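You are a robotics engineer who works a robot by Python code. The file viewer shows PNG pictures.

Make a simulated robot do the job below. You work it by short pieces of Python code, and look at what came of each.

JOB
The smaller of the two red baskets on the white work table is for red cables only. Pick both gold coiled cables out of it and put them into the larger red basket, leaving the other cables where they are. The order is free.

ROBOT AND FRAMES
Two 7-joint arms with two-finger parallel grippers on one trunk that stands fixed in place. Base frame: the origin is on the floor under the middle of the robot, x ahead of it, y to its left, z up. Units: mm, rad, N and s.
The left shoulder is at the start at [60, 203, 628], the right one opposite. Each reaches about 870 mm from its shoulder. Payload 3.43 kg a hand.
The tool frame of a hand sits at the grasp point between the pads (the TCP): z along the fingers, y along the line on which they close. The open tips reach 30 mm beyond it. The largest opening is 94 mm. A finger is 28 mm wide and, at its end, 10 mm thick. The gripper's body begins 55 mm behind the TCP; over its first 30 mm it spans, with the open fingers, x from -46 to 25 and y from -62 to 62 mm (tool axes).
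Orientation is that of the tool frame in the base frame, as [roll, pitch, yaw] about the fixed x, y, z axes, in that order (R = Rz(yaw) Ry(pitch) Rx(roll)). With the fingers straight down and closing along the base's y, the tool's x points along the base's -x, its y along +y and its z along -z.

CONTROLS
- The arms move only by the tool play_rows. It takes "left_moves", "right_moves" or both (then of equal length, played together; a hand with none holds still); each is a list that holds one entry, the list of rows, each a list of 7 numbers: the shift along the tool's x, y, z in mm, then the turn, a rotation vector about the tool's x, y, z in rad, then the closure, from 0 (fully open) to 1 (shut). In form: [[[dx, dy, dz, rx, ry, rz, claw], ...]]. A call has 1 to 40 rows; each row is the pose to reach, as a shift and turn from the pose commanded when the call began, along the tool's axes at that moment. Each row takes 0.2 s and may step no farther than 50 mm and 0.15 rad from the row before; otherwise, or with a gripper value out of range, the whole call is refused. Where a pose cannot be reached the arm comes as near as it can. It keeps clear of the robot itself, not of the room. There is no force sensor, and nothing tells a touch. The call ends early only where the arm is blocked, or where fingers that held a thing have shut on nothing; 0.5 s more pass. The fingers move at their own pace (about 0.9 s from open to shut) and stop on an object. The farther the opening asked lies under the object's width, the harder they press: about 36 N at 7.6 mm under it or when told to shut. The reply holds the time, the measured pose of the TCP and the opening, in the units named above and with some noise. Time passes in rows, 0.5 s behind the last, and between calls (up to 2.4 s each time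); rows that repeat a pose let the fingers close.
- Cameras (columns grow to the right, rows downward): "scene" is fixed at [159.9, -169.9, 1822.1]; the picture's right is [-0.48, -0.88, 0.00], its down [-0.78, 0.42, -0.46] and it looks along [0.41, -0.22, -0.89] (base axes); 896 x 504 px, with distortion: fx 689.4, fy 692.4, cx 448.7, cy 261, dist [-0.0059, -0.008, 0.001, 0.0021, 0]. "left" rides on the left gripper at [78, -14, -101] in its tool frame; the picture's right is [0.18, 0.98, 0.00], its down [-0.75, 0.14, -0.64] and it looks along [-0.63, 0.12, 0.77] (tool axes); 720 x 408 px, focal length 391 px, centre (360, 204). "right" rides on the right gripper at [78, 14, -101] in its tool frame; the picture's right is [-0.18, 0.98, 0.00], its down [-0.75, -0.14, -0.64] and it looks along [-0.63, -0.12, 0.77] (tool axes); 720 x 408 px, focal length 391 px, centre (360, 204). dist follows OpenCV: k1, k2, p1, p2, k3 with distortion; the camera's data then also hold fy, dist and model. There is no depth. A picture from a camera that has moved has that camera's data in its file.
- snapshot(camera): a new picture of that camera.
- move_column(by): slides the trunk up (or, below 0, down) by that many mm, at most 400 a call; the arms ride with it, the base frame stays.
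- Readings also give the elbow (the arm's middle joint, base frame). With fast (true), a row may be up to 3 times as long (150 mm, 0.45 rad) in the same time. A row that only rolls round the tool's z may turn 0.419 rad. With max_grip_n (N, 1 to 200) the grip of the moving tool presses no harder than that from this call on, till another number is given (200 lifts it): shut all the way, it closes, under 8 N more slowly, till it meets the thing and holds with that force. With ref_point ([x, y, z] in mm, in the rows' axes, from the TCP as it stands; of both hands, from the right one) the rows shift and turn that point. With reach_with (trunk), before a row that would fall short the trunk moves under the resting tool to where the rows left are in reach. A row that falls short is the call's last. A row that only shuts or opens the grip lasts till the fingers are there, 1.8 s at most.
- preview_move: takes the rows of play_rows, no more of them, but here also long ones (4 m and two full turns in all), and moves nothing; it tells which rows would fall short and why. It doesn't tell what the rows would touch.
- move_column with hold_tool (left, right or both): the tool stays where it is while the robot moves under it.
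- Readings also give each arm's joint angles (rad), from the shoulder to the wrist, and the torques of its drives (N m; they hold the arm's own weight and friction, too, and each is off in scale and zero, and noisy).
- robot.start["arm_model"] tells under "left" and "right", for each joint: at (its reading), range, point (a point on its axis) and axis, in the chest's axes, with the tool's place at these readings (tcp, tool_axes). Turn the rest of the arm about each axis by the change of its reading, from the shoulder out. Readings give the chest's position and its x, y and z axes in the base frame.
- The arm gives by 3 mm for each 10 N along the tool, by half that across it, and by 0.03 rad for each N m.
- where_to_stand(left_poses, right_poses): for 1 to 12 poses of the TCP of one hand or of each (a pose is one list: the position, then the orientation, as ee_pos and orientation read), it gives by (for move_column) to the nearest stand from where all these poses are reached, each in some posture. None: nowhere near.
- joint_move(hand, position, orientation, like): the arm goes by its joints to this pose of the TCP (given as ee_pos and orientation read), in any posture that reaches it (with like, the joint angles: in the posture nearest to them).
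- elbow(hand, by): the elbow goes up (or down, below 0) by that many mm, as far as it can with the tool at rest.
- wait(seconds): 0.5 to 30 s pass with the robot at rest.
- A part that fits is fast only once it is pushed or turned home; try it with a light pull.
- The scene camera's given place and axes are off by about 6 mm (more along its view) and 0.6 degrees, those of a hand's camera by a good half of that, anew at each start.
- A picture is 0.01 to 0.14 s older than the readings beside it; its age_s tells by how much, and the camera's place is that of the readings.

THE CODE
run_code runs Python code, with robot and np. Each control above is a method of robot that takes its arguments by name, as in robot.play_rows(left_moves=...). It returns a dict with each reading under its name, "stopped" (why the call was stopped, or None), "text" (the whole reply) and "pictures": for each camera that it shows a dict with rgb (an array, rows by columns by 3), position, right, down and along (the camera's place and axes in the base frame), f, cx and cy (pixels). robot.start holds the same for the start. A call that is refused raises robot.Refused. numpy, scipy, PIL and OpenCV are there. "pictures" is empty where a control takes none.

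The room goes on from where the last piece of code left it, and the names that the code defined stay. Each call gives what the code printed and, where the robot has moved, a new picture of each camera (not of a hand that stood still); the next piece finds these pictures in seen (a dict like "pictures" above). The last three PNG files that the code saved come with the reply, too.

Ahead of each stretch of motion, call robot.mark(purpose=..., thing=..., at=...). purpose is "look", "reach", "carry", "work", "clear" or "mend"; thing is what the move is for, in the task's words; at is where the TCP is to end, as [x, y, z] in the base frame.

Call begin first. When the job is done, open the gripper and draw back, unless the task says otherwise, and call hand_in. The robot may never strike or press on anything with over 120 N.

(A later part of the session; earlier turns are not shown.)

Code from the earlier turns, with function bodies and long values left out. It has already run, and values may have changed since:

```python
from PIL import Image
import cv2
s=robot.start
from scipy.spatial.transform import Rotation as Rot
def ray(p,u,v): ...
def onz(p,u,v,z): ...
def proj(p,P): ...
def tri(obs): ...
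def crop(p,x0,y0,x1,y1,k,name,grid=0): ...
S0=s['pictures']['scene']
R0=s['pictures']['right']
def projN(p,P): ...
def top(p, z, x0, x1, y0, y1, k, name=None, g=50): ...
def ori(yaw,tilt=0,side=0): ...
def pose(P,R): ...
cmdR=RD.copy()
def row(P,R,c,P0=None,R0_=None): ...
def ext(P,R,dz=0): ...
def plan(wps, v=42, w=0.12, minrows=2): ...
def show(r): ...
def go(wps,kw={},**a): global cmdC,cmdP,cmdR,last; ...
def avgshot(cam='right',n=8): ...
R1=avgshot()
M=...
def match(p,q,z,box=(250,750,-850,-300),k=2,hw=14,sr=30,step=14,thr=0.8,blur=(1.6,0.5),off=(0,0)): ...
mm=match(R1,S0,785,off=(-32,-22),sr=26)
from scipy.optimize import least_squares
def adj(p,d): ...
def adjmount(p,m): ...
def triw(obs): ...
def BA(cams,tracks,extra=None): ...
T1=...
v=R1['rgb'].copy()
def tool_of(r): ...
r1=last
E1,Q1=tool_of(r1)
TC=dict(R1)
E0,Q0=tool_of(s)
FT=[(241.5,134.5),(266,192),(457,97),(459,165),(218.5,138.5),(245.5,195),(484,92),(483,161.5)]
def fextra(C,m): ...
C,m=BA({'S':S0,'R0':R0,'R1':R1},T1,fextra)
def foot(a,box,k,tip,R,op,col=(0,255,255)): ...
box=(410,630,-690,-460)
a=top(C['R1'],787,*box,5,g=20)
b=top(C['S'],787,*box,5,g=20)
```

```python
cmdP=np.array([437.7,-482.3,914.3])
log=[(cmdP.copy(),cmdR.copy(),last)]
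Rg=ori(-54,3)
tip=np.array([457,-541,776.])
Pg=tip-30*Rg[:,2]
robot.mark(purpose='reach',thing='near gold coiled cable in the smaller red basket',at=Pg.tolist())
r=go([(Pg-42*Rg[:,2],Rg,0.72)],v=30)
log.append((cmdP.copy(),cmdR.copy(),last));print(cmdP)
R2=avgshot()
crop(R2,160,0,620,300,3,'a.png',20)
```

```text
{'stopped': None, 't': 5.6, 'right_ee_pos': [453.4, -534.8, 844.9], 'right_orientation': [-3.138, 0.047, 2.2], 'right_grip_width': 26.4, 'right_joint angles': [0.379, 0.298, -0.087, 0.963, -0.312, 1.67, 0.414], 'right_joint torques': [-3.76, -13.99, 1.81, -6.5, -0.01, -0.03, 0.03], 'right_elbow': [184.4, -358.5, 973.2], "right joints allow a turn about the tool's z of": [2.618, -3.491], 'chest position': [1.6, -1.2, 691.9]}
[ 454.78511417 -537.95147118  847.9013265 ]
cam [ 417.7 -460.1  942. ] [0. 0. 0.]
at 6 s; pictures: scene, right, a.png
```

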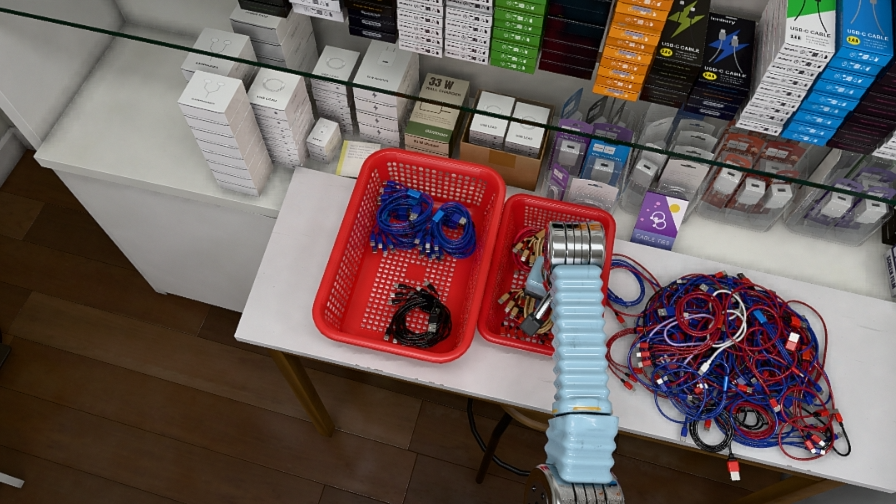

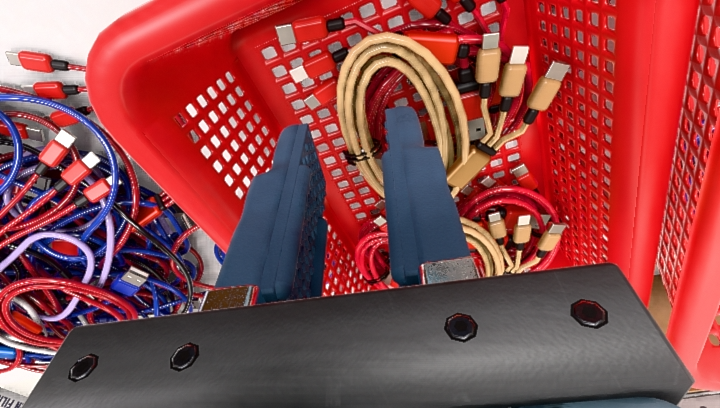

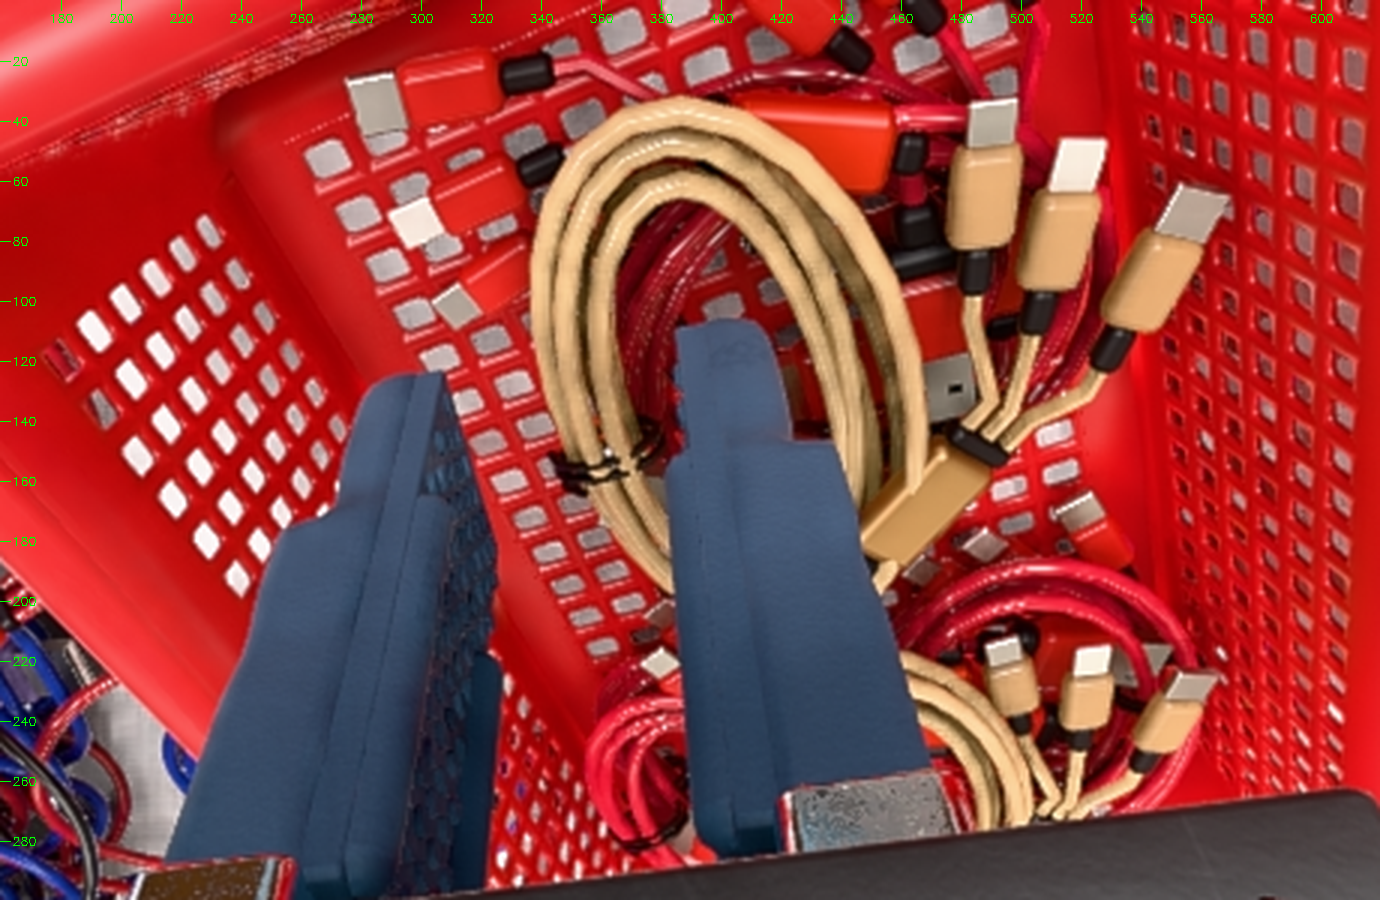

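```python
AM=s['arm_model']['right']
def fk(q,chest):
    Rm=np.eye(3);t=np.zeros(3)
    for i in range(7):
        ax=np.array(AM['axis'][i]);ax/=np.linalg.norm(ax);p=np.array(AM['point'][i])
        Q=Rot.from_rotvec(ax*(q[i]-AM['at'][i])).as_matrix()
        t=t+Rm@(p-Q@p);Rm=Rm@Q
    return Rm@np.array(AM['tcp'])+t,Rm@np.array(AM['tool_axes']).T
def fkr(r):
    P,R=fk(r['right_joint angles'],None);A=np.array(r['chest axes']).T
    return np.array(r['chest position'])+A@P,A@R
for r,p in((s,R0),(log[0][2],R1),(log[1][2],R2)):
    E,Q=tool_of(r);print(E,fkr(r)[0].round(1),(p['position']-Q@[78,14,-101]).round(1),r['chest axes'])
print([l[0] for l in log])
m21=match(R2,R1,778,box=(280,680,-800,-400),k=3,hw=15,sr=30,step=10,thr=0.85,blur=(1.2,0.6))
print(len(m21))
def h2(u,v): return (160+u/3-.5,v/3-.5)
M2={'n p1':h2(1192,213),'n p2':h2(1079,166),'n p3':h2(993,123),'n tie':h2(598,470),'red plug':h2(416,222),'f p1':h2(1190,686),'f p2':h2(1093,661),'f p3':h2(1003,652),'red wplug':h2(659,663)}
T2=[dict(R1=np.array(a),S=np.array(b),**({'R2':np.array(M2[k])} if k in M2 else {})) for k,(a,b) in M.items()]+T1[len(M):]+[{'R2':a,'R1':b} for a,b in m21[:90]]
C,m=BA({'S':S0,'R0':R0,'R1':R1,'R2':R2},T2,fextra)
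for k,t in zip(M,T2): print(k,triw([(C[n],*uv) for n,uv in t.items()]).round(1))
v=np.array(Image.fromarray(R2['rgb'][0:290,250:600]).resize((1400,1160),Image.LANCZOS))
for a,b in m21:
    P,e=tri([(C['R2'],*a),(C['R1'],*b)]);q=tuple(((a-[249.5,-.5])*4).astype(int))
    if e[0]<0.6: cv2.circle(v,q,2,(0,255,0),-1);cv2.putText(v,str(int(P[2])),q,0,.5,(0,255,255),1)
Image.fromarray(v).save('a.png')
```

```text
[ 423.3 -201.9  857.6] [ 422.7 -202.9  858.7] [ 425.2 -202.9  857.8] [[1.0, 0.0, -0.0019], [0.0, 1.0, 0.0], [0.0019, 0.0, 1.0]]
[ 436.1 -483.3  914.8] [ 434.7 -483.8  916.9] [ 437.4 -483.8  914.8] [[1.0, 0.0, -0.0019], [0.0, 1.0, 0.0006], [0.0019, -0.0006, 1.0]]
[ 453.4 -534.8  844.9] [ 452.4 -535.4  848. ] [ 454.7 -535.4  844.8] [[1.0, 0.0, -0.002], [0.0, 1.0, 0.0008], [0.002, -0.0008, 1.0]]
[array([ 437.7, -482.3,  914.3]), array([ 454.78511417, -537.95147118,  847.9013265 ])]
107
x [ 0.89 -0.17  1.14 -0.75  1.05 -0.87  0.98 -0.39  0.23  1.06  0.72 -0.25
 -0.51 -0.22 -0.1  -0.05  0.19 -0.15  0.75  0.22 -0.56  0.2  -0.4  -0.34
 -0.26  0.25  0.55  0.22  0.34  0.58] cost 101.78991175320859
n p1 [ 524.1 -483.9  784.7]
n p2 [ 506.8 -486.   782. ]
n p3 [ 493.6 -486.9  780.1]
n spl [ 518.1 -556.   785.6]
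n tie [ 468.8 -558.4  784.6]
n usb [ 491.6 -556.7  787.1]
red usb [ 496.6 -547.2  756.5]
red plug [ 428.8 -539.5  767.6]
f p1 [ 594.  -555.5  784.1]
f p2 [ 573.6 -559.2  782.6]
f p3 [ 560.2 -567.3  778.4]
f usb [ 561.6 -630.3  784.3]
f tie [ 549.9 -630.4  785.9]
f spl [ 599.7 -628.   785.1]
red tie [ 526.7 -654.8  776.5]
red usb2 [ 538.5 -656.1  769.7]
red wplug [ 501.5 -584.3  791.8]
at 6 s; pictures: a.png
```

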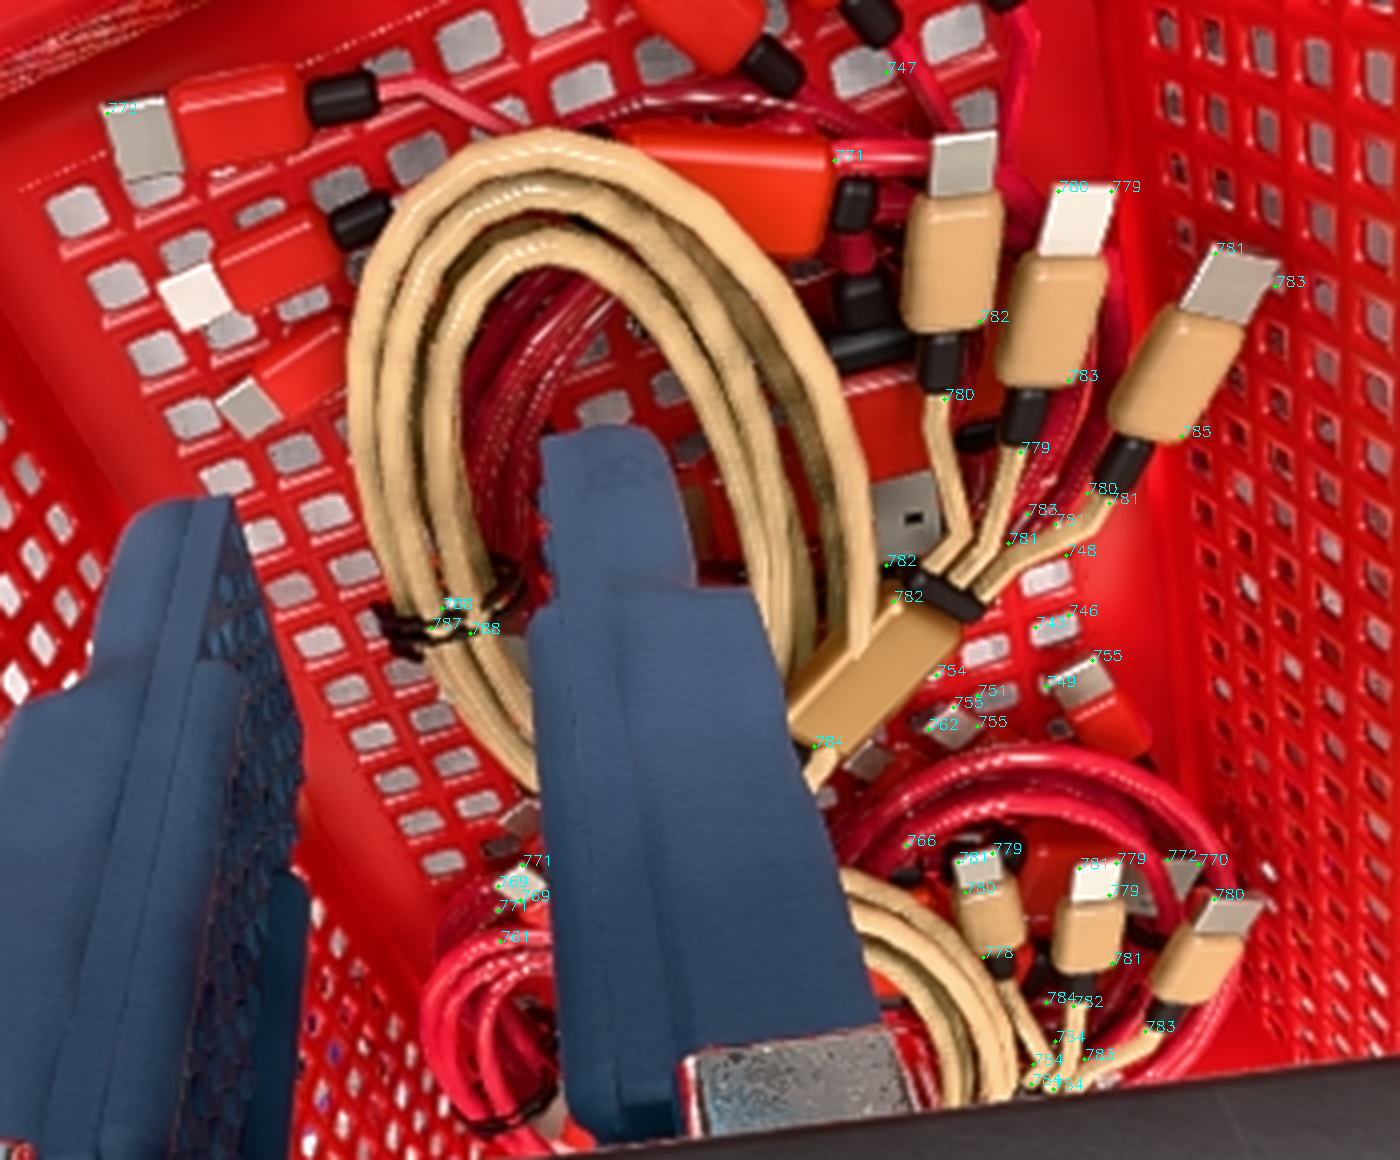

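```python
def toolfrom(cam,m):
    t=adjmount(TC,m)
    A=np.stack([cam[k] for k in('right','down','along')],1);B=np.stack([t[k] for k in('right','down','along')],1)
    Q=A@B.T;return cam['position']-Q@t['position'],Q
E2,Q2=toolfrom(C['R2'],m);print(E2,E2+30*Q2[:,2],Rot.from_matrix(cmdR.T@Q2).as_rotvec())
box=(410,540,-600,-470)
ims=[]
for n in('R2','R1','S'):
    a=top(C[n],784,*box,4,g=20);foot(a,box,4,(458,-542,780),ori(-55,3),28);ims.append(a)
ims2=[]
for n in('R2','R1','S'):
    a=top(C[n],768,*box,4,g=20);foot(a,box,4,(458,-542,780),ori(-55,3),28);ims2.append(a)
Image.fromarray(np.vstack([np.hstack(ims),np.hstack(ims2)])).save('a.png')
```

```text
[ 454.79819536 -535.23690446  845.83411294] [ 455.67714288 -536.48902772  815.87314435] [ 0.00082972  0.00135046 -0.00022939]
at 6 s; pictures: a.png
```

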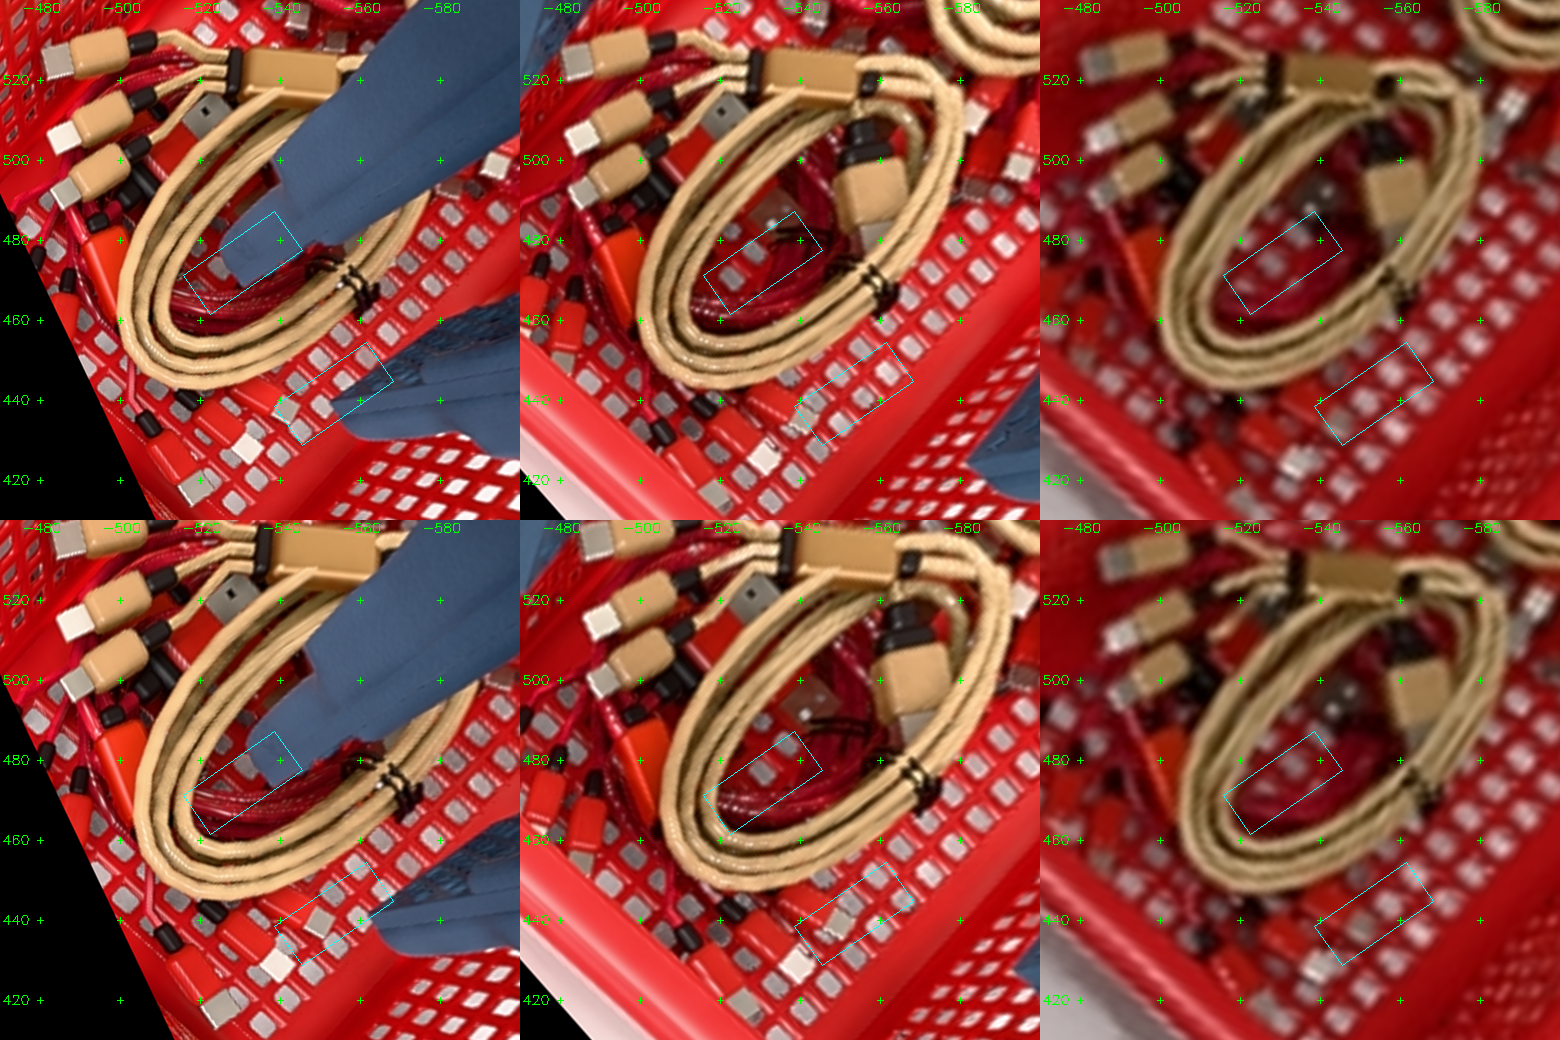

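```python
cmdP=E2.copy()
Pg=np.array([458,-542.3,775.5])-30*Rg[:,2]
r=go([(Pg-18*Rg[:,2],Rg,0.72),(Pg,Rg,0.72)],v=14)
log.append((cmdP.copy(),cmdR.copy(),last));print(cmdP,fkr(r)[0])
R3=avgshot()
crop(R3,220,20,620,300,3,'a.png',20)
```

```text
{'stopped': None, 't': 6.9, 'right_ee_pos': [456.5, -542.1, 806.1], 'right_orientation': [-3.138, 0.048, 2.199], 'right_grip_width': 26.4, 'right_joint angles': [0.407, 0.291, -0.099, 1.091, -0.3, 1.541, 0.414], 'right_joint torques': [-3.33, -14.21, 2.11, -6.75, 0.05, -0.07, -0.02], 'right_elbow': [180.3, -365.2, 969.5], "right joints allow a turn about the tool's z of": [2.618, -3.491], 'chest position': [2.3, -1.0, 691.4]}
[ 457.0771309  -541.02977966  805.45888604] [ 455.99308711 -542.62120818  807.6295424 ]
cam [ 419.3 -466.5  903.2] [0. 0. 0.]
at 7 s; pictures: scene, right, a.png
```

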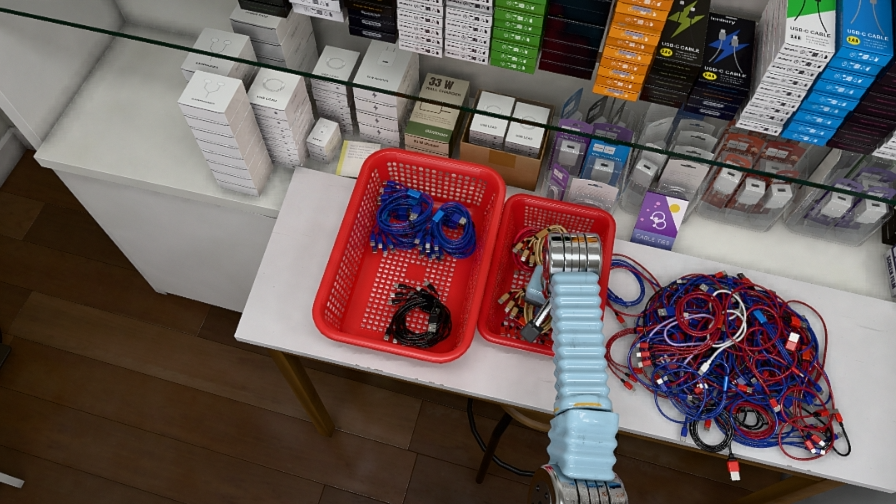

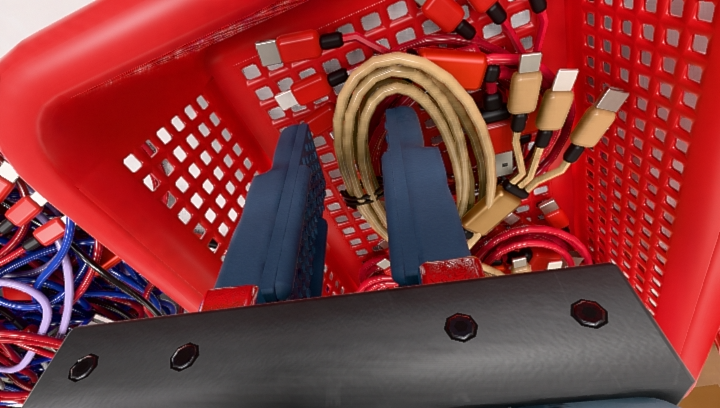

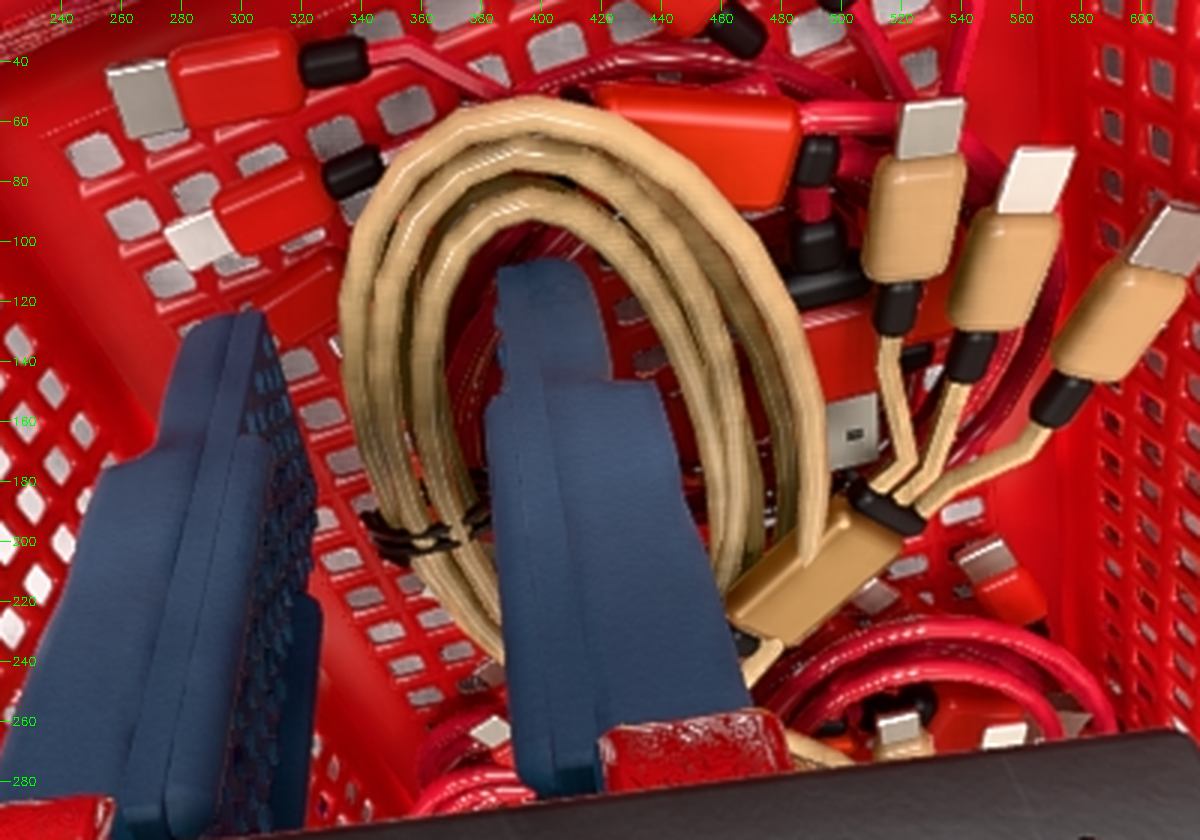

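```python
m32=match(R3,R2,778,box=(380,640,-680,-420),k=4,hw=18,sr=30,step=10,thr=0.85,blur=(1.2,0.8))
def h3(u,v): return (220+u/3-.5,20+v/3-.5)
M3={'n p1':h3(1176,238),'n p2':h3(1037,179),'n p3':h3(931,129),'n tie':h3(428,537),'red plug':h3(199,240)}
for k,t in zip(M,T2):
    if k in M3:t['R3']=np.array(M3[k])
    if k=='red wplug': t.pop('R2',None)
T3=T2+[{'R3':a,'R2':b} for a,b in m32[:60]]
C,m=BA({'S':S0,'R0':R0,'R1':R1,'R2':R2,'R3':R3},T3,fextra)
for k,t in zip(M,T3): print(k,triw([(C[n],*uv) for n,uv in t.items()]).round(1))
E3,Q3=toolfrom(C['R3'],m);print(E3,E3+30*Q3[:,2])
top(C['S'],765,450,900,-620,-170,2.6,'a.png',g=50);
top(C['S'],842,400,850,-620,-170,2.6,'b.png',g=50);
```

```text
x [ 0.88 -0.14  1.02 -0.77  1.02 -0.9   0.99 -0.39  0.22  1.06  0.69 -0.25
 -0.52 -0.23 -0.11 -0.05  0.19 -0.16  0.68  0.26 -0.68  0.24 -0.4  -0.39
 -0.38  0.45  0.66  0.16  0.63  0.26  0.39 -0.13  0.03  0.06 -0.26  0.44] cost 104.76048908705788
n p1 [ 524.  -483.9  784.4]
n p2 [ 506.4 -485.7  782.5]
n p3 [ 493.  -486.5  781.3]
n spl [ 517.9 -555.8  785.6]
n tie [ 468.9 -558.4  784.2]
n usb [ 491.3 -556.6  787.1]
red usb [ 496.4 -547.1  756.5]
red plug [ 428.5 -539.1  767.9]
f p1 [ 593.7 -555.4  784.2]
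f p2 [ 573.3 -559.1  782.6]
f p3 [ 560.  -567.2  778.4]
f usb [ 561.3 -630.2  784.3]
f tie [ 549.6 -630.3  785.9]
f spl [ 599.4 -627.9  785.1]
red tie [ 526.5 -654.6  776.5]
red usb2 [ 538.2 -655.9  769.7]
red wplug [ 519.2 -594.2  768.6]
[ 457.34433997 -542.04508011  806.3291306 ] [ 458.22696819 -543.28564124  776.36778925]
at 7 s; pictures: a.png, b.png
```

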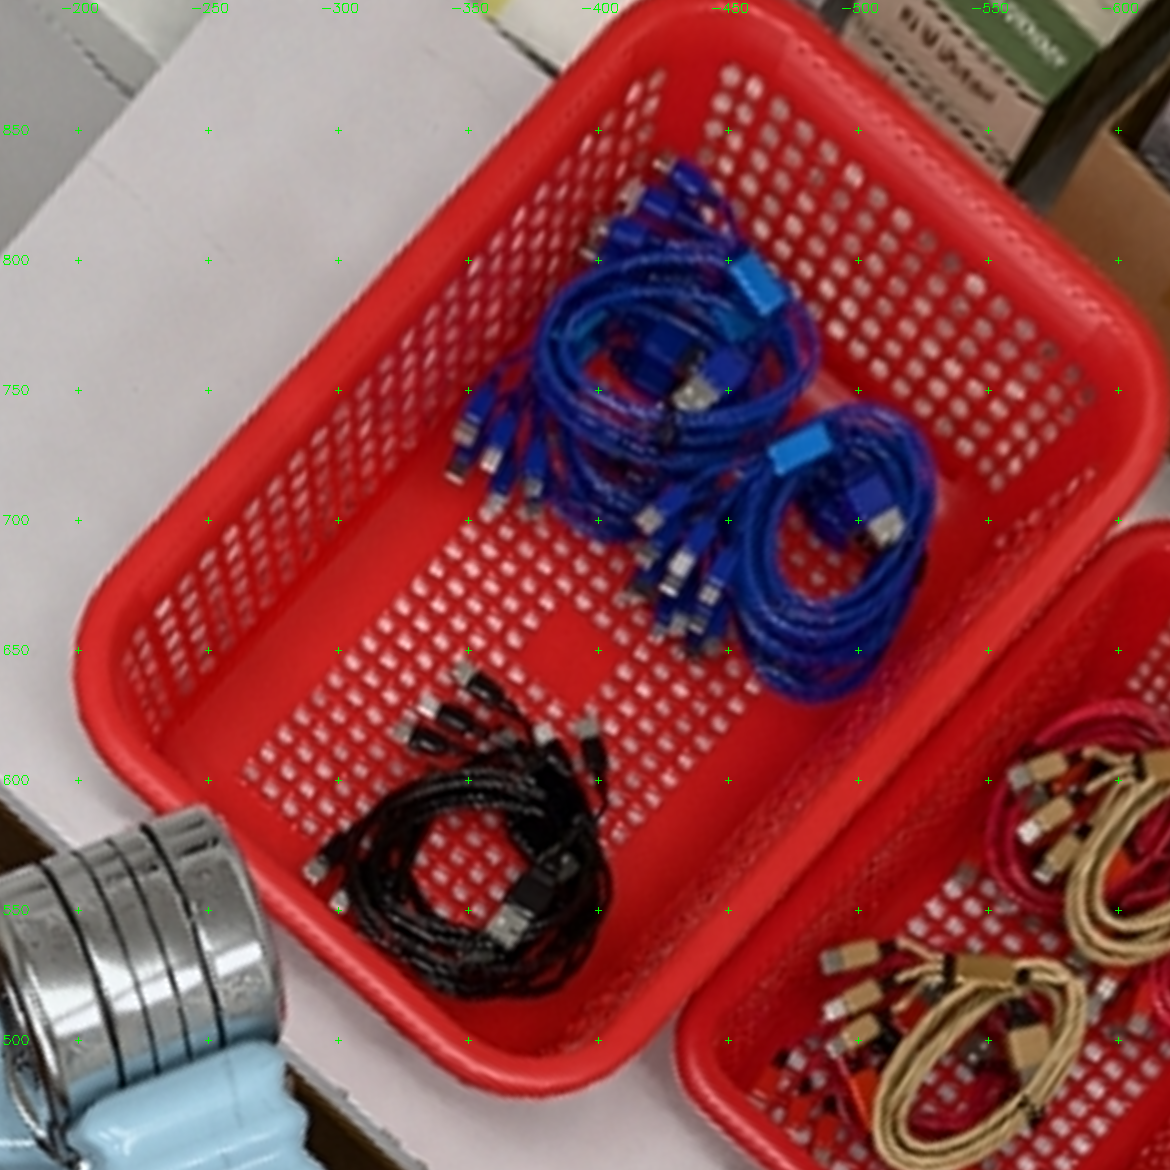

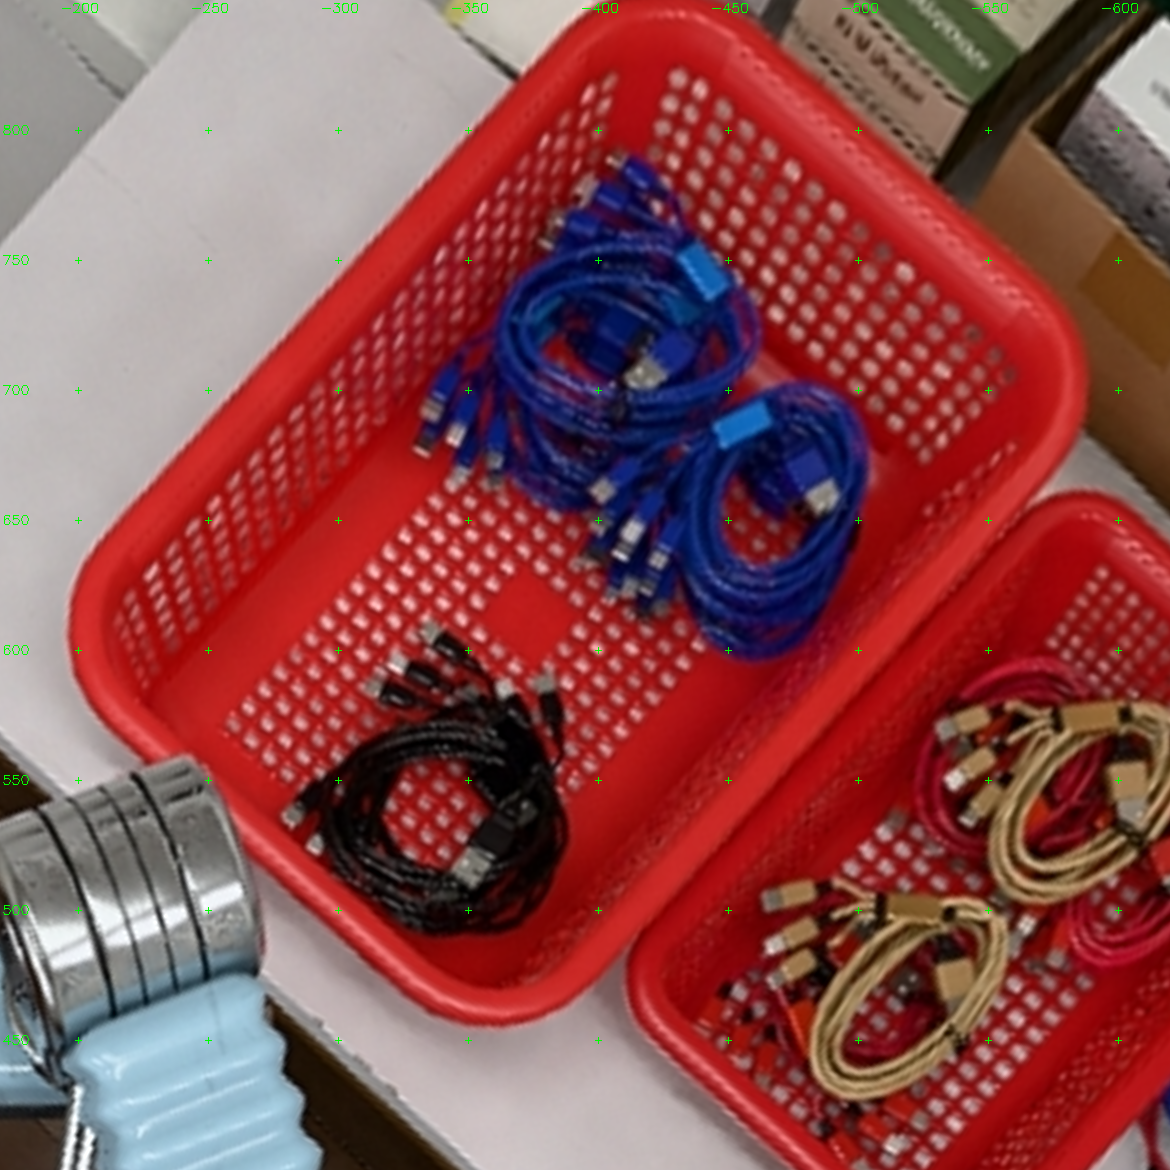

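```python
robot.mark(purpose='reach',thing='near gold coiled cable in the smaller red basket',at=cmdP.tolist())
r=robot.play_rows(right_moves=[[[0,0,0,0,0,0,1.0]]],max_grip_n=25);cmdC=1.0;show(r)
G1=avgshot(n=3);crop(G1,220,20,620,300,3,'a.png',20)
if r['right_grip_width']>3:
    robot.mark(purpose='carry',thing='first gold coiled cable, to the larger red basket',at=[650,-345,795])
    r=go([(cmdP+[2,-2,55],Rg,1.0)],v=18)
```

```text
{'stopped': None, 't': 7.9, 'right_ee_pos': [456.7, -542.2, 806.4], 'right_orientation': [-3.14, 0.052, 2.201], 'right_grip_width': 13.3, 'right_joint angles': [0.407, 0.291, -0.099, 1.093, -0.3, 1.539, 0.414], 'right_joint torques': [-3.2, -14.11, 1.97, -6.81, 0.06, -0.05, -0.04], 'right_elbow': [180.1, -365.9, 973.0], "right joints allow a turn about the tool's z of": [2.618, -3.491], 'chest position': [2.3, -1.0, 691.4]}
cam [ 419.3 -466.5  903.3] [0. 0. 0.]
{'stopped': None, 't': 9.2, 'right_ee_pos': [458.1, -545.2, 861.1], 'right_orientation': [-3.138, 0.049, 2.2], 'right_grip_width': 11.3, 'right_joint angles': [0.384, 0.363, -0.098, 0.801, -0.304, 1.761, 0.374], 'right_joint torques': [-4.28, -14.45, 1.65, -6.6, -0.01, -0.01, 0.05], 'right_elbow': [203.4, -365.7, 960.0], "right joints allow a turn about the tool's z of": [2.793, -3.491], 'chest position': [2.3, -1.0, 691.4]}
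at 9 s; pictures: scene, right, a.png
```

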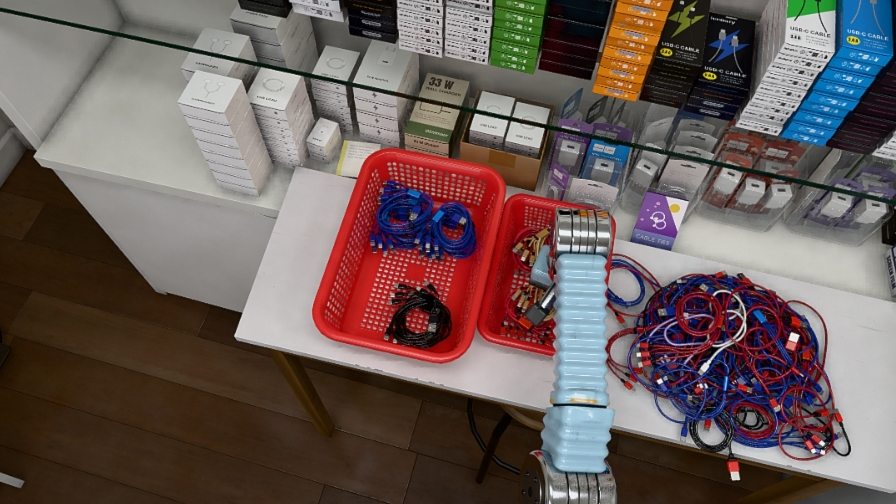

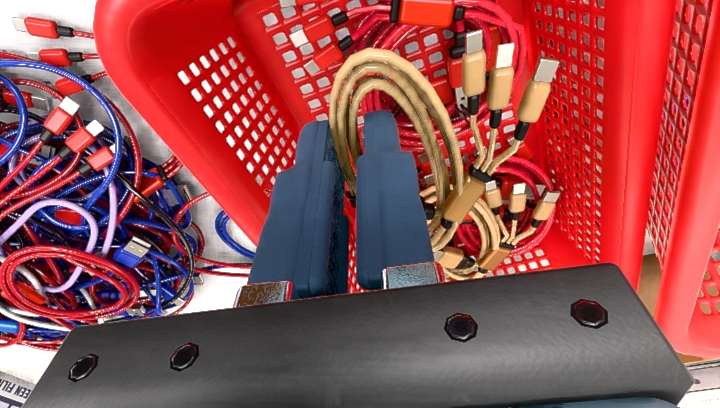

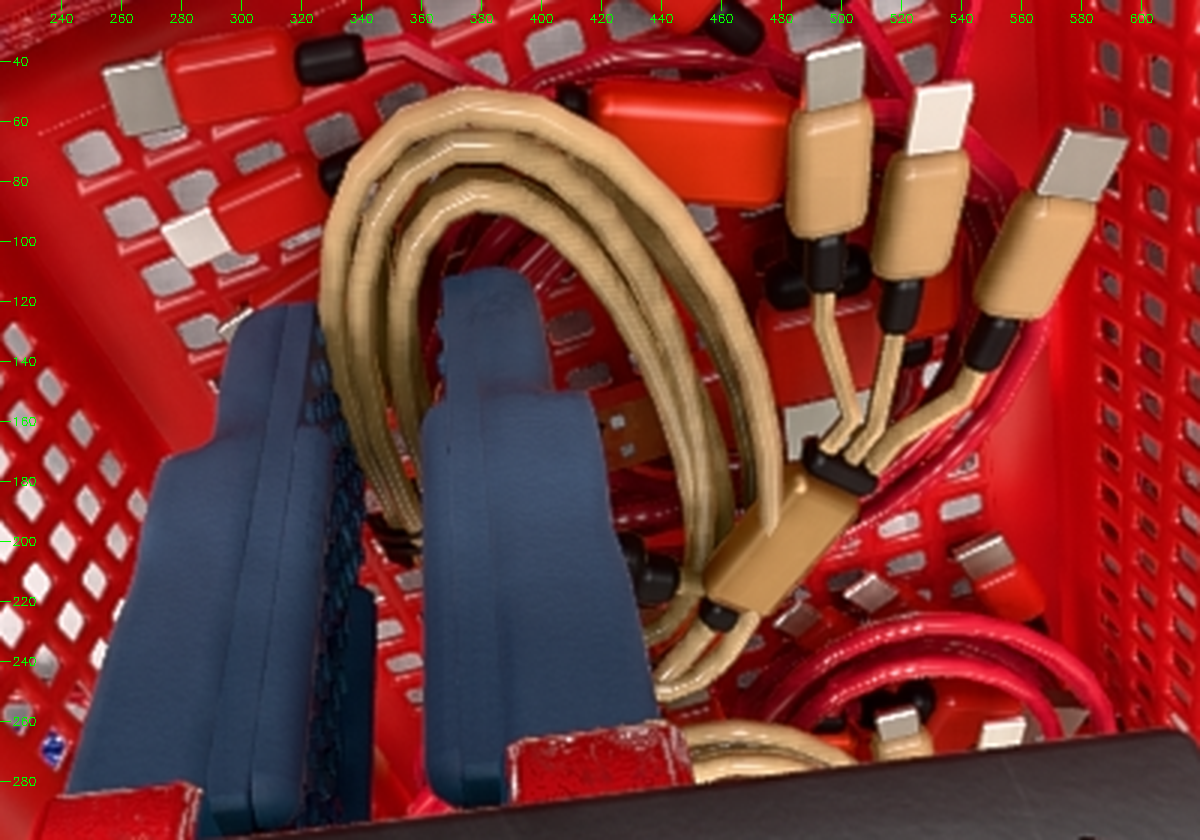

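```python
log.append((cmdP.copy(),cmdR.copy(),last))
R4=avgshot();S4=seen['scene']
crop(R4,260,0,600,300,4,'a.png',20)
crop(S4,490,250,590,350,8,'b.png',10)
crop(R1,540,0,720,260,4,'c.png',20)
```

```text
cam [ 422.4 -469.7  958.4] [0. 0. 0.]
at 9 s; pictures: a.png, b.png, c.png
```

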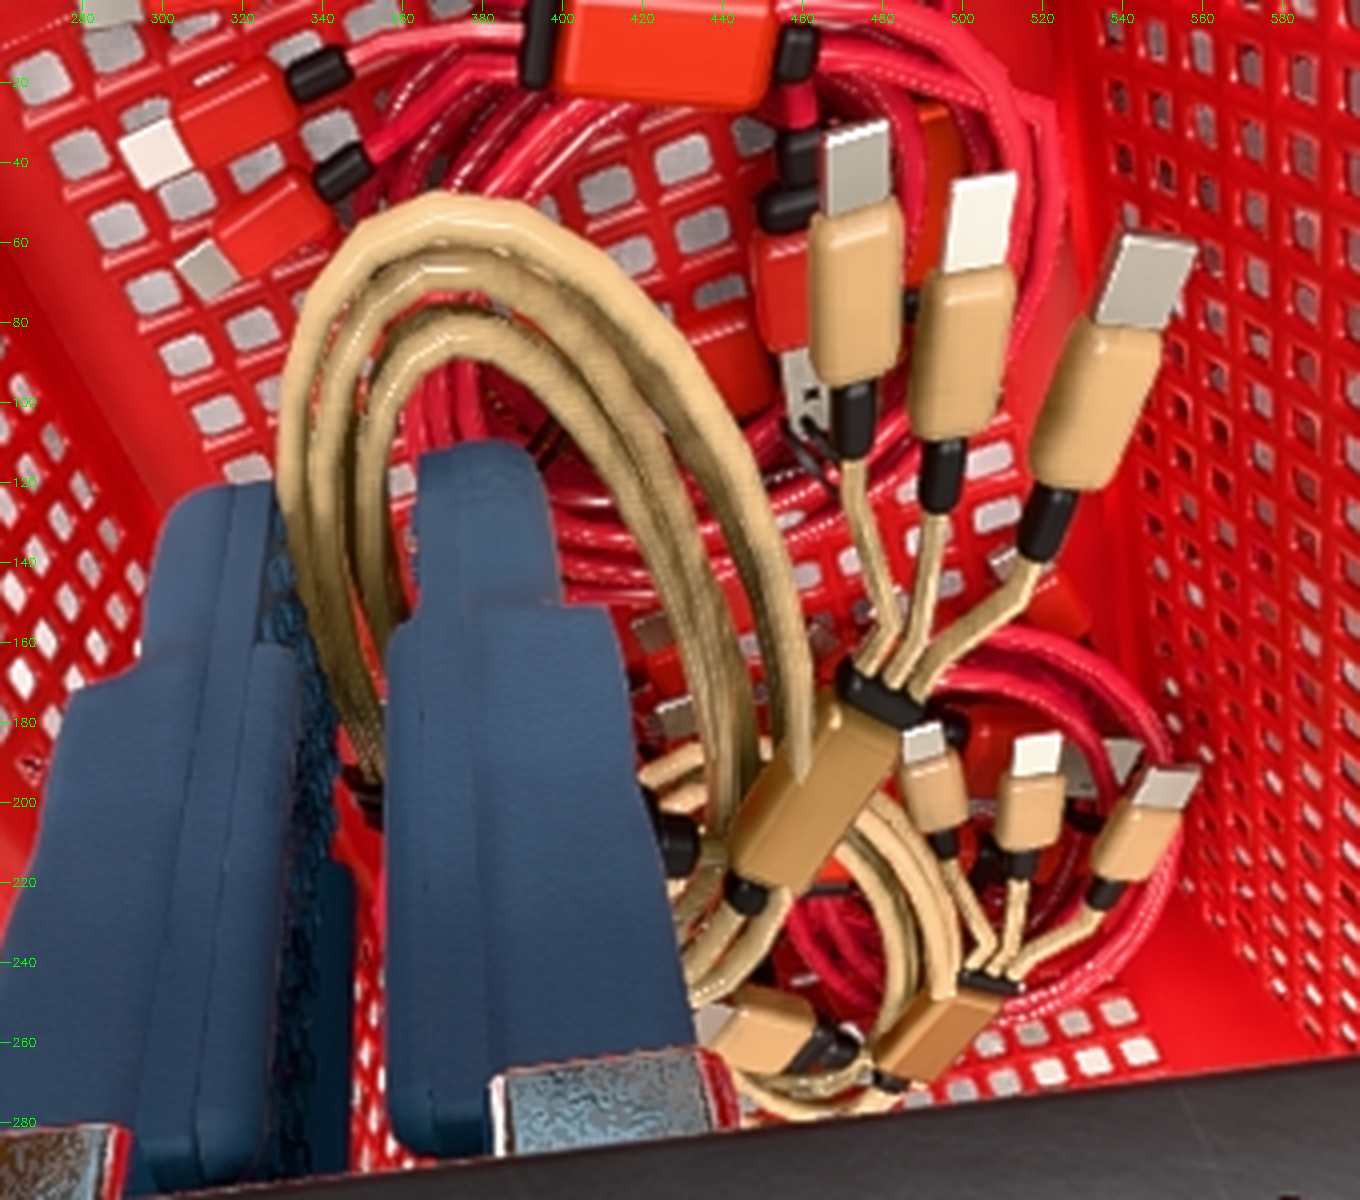

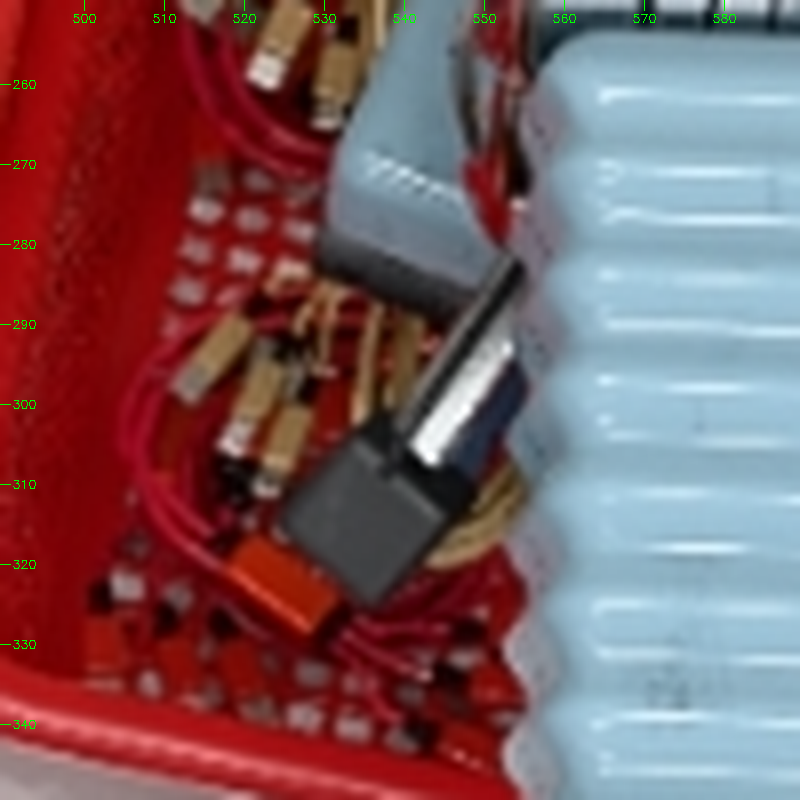

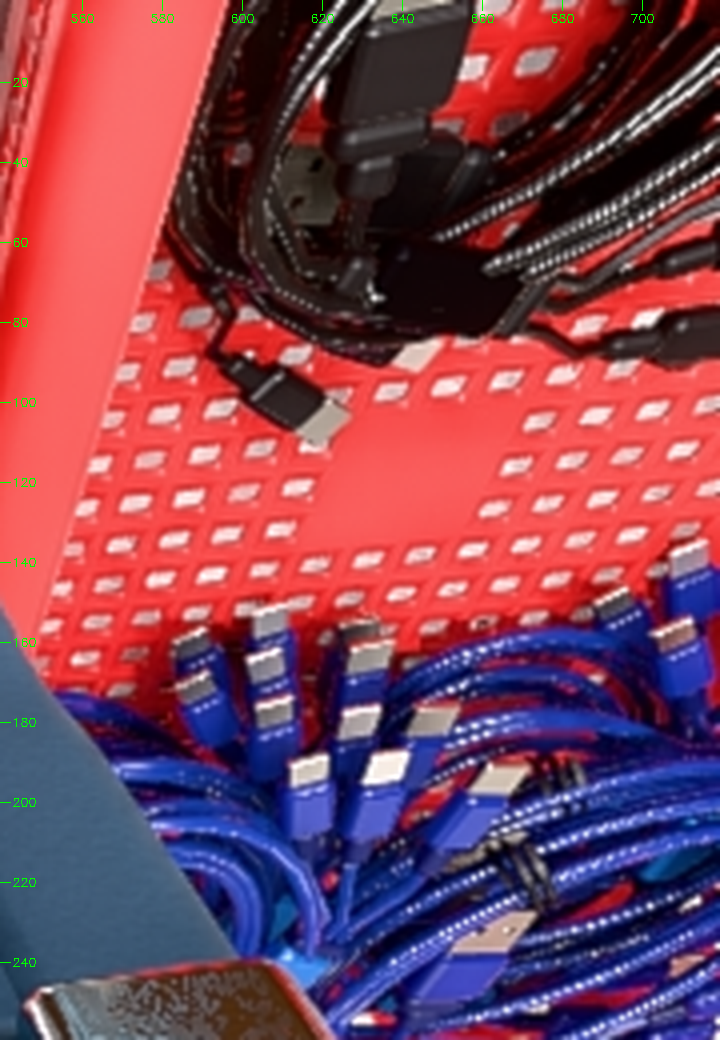

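```python
def h4(u,v): return (260+u/4-.5,v/4-.5)
c4=adjmount(R4,m);E4,Q4=toolfrom(c4,m)
# coil model (points as it lay)
mod={k:triw([(C[n],*uv) for n,uv in t.items()]) for k,t in list(zip(M,T3))[:6]}
mod['spl2']=triw([(C['R3'],*h3(886,507)),(C['R2'],*h2(978,446)),(C['R1'],270+775/6-.5,35+770/6-.5),(C['S'],492+293/9-.5,218+655/9-.5)])
mod['near']=onz(C['R3'],*h3(525,112),784);mod['far']=np.array([515,-578,784.]);mod['grip']=np.array([458,-542,781.])
ob={'n p1':h4(1145,280),'n p2':h4(980,222),'n p3':h4(855,167),'n spl':h4(747,893),'spl2':h4(880,697),'n tie':h4(385,795)}
obs={'n p1':(513.3,297.3),'n p2':(519,304.3),'n p3':(523,310)}
def fitpose(cam,ob,obs={},x0=np.zeros(6),gp=None):
    def T(x,P): return Rot.from_rotvec(x[3:]).apply(P-mod['grip'])+mod['grip']+x[:3]
    def res(x): return np.concatenate([proj(cam,T(x,mod[k]))-uv for k,uv in ob.items()]+[2*(proj(C['S'],T(x,mod[k]))-uv) for k,uv in obs.items()]+([(T(x,mod['grip'])-gp)/2] if gp is not None else []))
    o=least_squares(res,x0,loss='soft_l1');print(o.x.round(2),np.abs(o.fun).round(1))
    return {k:T(o.x,P) for k,P in mod.items()},Rot.from_rotvec(o.x[3:]).as_matrix()
H,RH=fitpose(c4,ob,obs,np.array([0,0,55,0,0,0.]),E4+25*Q4[:,2])
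HT={k:Q4.T@(P-E4) for k,P in H.items()}
for k in H: print(k,H[k].round(1),HT[k].round(1))
print('normal in tool',Q4.T@RH[:,2])
print('black plug',tri([(C['R1'],620,104),(C['S'],*proj(C['S'],[620,-395.5,765]))]),tri([(C['R1'],643.5,88.5),(C['S'],*proj(C['S'],[617.5,-379,765]))]),tri([(C['R1'],716,83),(C['S'],*proj(C['S'],[635,-356,765]))]))
print('black usb',tri([(C['R1'],640,16),(C['S'],*proj(C['S'],[557,-375,765]))]))
print('blue white',tri([(C['R1'],635.5,191.5),(C['S'],*proj(C['S'],[684,-432.5,765]))]),tri([(C['R1'],663,233),(C['S'],*proj(C['S'],[748.5,-437,765]))]))
print('floor centre',tri([(C['R1'],642,117),(C['S'],*proj(C['S'],[648,-388,765]))]))
```

```text
[-5.680e+00 -7.620e+00  5.259e+01 -3.000e-01  1.000e-01  2.000e-02] [ 0.9  1.3  0.1  0.4  0.2  0.7  0.8  0.5  2.2  5.3 14.9  1.   9.   5.
  6.3  3.1  4.1  1.8  4.3  1.9  1.4]
n p1 [ 516.3 -492.8  813. ] [11.4 76.1 48. ]
n p2 [ 498.6 -495.2  813.5] [19.8 60.4 47. ]
n p3 [ 485.2 -496.4  814. ] [26.7 48.8 46.2]
n spl [ 512.8 -561.2  835.8] [-42.9  32.9  27.8]
n tie [ 464.1 -564.3  840.2] [-16.9  -8.3  22.1]
n usb [ 486.6 -561.6  840.2] [-28.   11.5  22.6]
spl2 [ 515.3 -535.   826. ] [-22.7  50.3  36.7]
near [ 446.3 -511.   825.4] [37.3  8.8 34.2]
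far [ 510.6 -582.9  841. ] [-59.3  18.3  23.4]
grip [ 452.3 -549.6  833.6] [ 2.2 -9.1 27.8]
normal in tool [ 0.13186457  0.25350363 -0.95830457]
black plug (array([ 625.5, -398.3,  752.4]), [0.1, 0.1]) (array([ 622.1, -381.6,  755.3]), [0.8, 0.8]) (array([ 628.2, -353.6,  781.2]), [0.4, 0.4])
black usb (array([ 549.1, -370.6,  784.3]), [1.0, 1.0])
blue white (array([ 670.4, -425.7,  793.1]), [0.1, 0.1]) (array([ 731.4, -429.5,  796.6]), [0.4, 0.4])
floor centre (array([ 656.5, -391.7,  745.9]), [0.2, 0.2])
at 9 s; pictures: none, as the robot has not moved
```

```python
S4b=avgshot('scene');R4b=avgshot()
print({k:v for k,v in S4b.items() if k!='rgb'})
print(np.abs(R4b['rgb'].astype(int)-R4['rgb']).mean())
for k in obs: print(k,tri([(c4,*ob[k]),(C['S'],*obs[k])]),proj(C['S'],H[k]),proj(C['S'],mod[k]))
print(proj(C['S'],c4['position']),E4)
H,RH=fitpose(c4,ob,{},np.array([0,0,55,0,0,0.]),E4+25*Q4[:,2])
H,RH=fitpose(c4,ob,obs,np.array([0,0,55,-.4,.5,0.]),E4+25*Q4[:,2])
for k in H: print(k,H[k].round(1),(Q4.T@(H[k]-E4)).round(1))
crop(S4b,490,250,590,350,8,'b.png',10);crop(S0,490,250,590,350,8,'c.png',10)
```

```text
cam [ 159.9 -169.9 1822.1] [0. 0. 0.]
cam [ 422.4 -469.7  958.4] [0. 0. 0.]
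{'position': array([ 159.9, -169.9, 1822.1]), 'right': array([-0.4794, -0.8776,  0.    ]), 'down': array([-0.7779,  0.425 , -0.463 ]), 'along': array([ 0.4063, -0.222 , -0.8864]), 'f': 689.4, 'cx': 448.7, 'cy': 261.0, 'fy': 692.4, 'dist': array([-0.0059, -0.008 ,  0.001 ,  0.0021,  0.    ]), 'model': 'radial', 'age_s': 0.061}
1.4411639887436456
n p1 (array([ 500.1, -488.4,  839.2]), [0.1, 0.1]) [508.82226465 294.78319765] [500.26212829 300.59263981]
n p2 (array([ 486.2, -490.6,  837.7]), [0.2, 0.2]) [515.85814107 302.75482157] [506.6609325  309.14732324]
n p3 (array([ 475.8, -491.7,  835.5]), [0.3, 0.3]) [520.94421068 309.07952212] [511.27348821 315.84070069]
[537.65907359 312.31329208] [ 460.09749517 -544.90732435  861.4270878 ]
[-4.620e+00 -4.830e+00  5.409e+01 -3.600e-01  1.600e-01 -2.000e-02] [ 4.2  0.1  0.1  0.1  2.5  0.7  0.3  0.1  2.1  6.2 10.6  0.3  3.7  0.5
  0.7]
[-5.680e+00 -7.620e+00  5.259e+01 -3.000e-01  1.000e-01  2.000e-02] [ 0.9  1.3  0.1  0.4  0.2  0.7  0.8  0.5  2.2  5.3 14.9  1.   9.   5.
  6.3  3.1  4.1  1.8  4.3  1.9  1.4]
n p1 [ 516.3 -492.8  813. ] [11.4 76.1 48. ]
n p2 [ 498.6 -495.2  813.5] [19.8 60.4 47. ]
n p3 [ 485.2 -496.4  814. ] [26.7 48.8 46.2]
n spl [ 512.8 -561.2  835.8] [-42.9  32.9  27.8]
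n tie [ 464.1 -564.3  840.2] [-16.9  -8.3  22.1]
n usb [ 486.6 -561.6  840.2] [-28.   11.5  22.6]
spl2 [ 515.3 -535.   826. ] [-22.7  50.3  36.7]
near [ 446.3 -511.   825.4] [37.3  8.8 34.2]
far [ 510.6 -582.9  841. ] [-59.3  18.3  23.4]
grip [ 452.3 -549.6  833.6] [ 2.2 -9.1 27.8]
at 9 s; pictures: b.png, c.png
```

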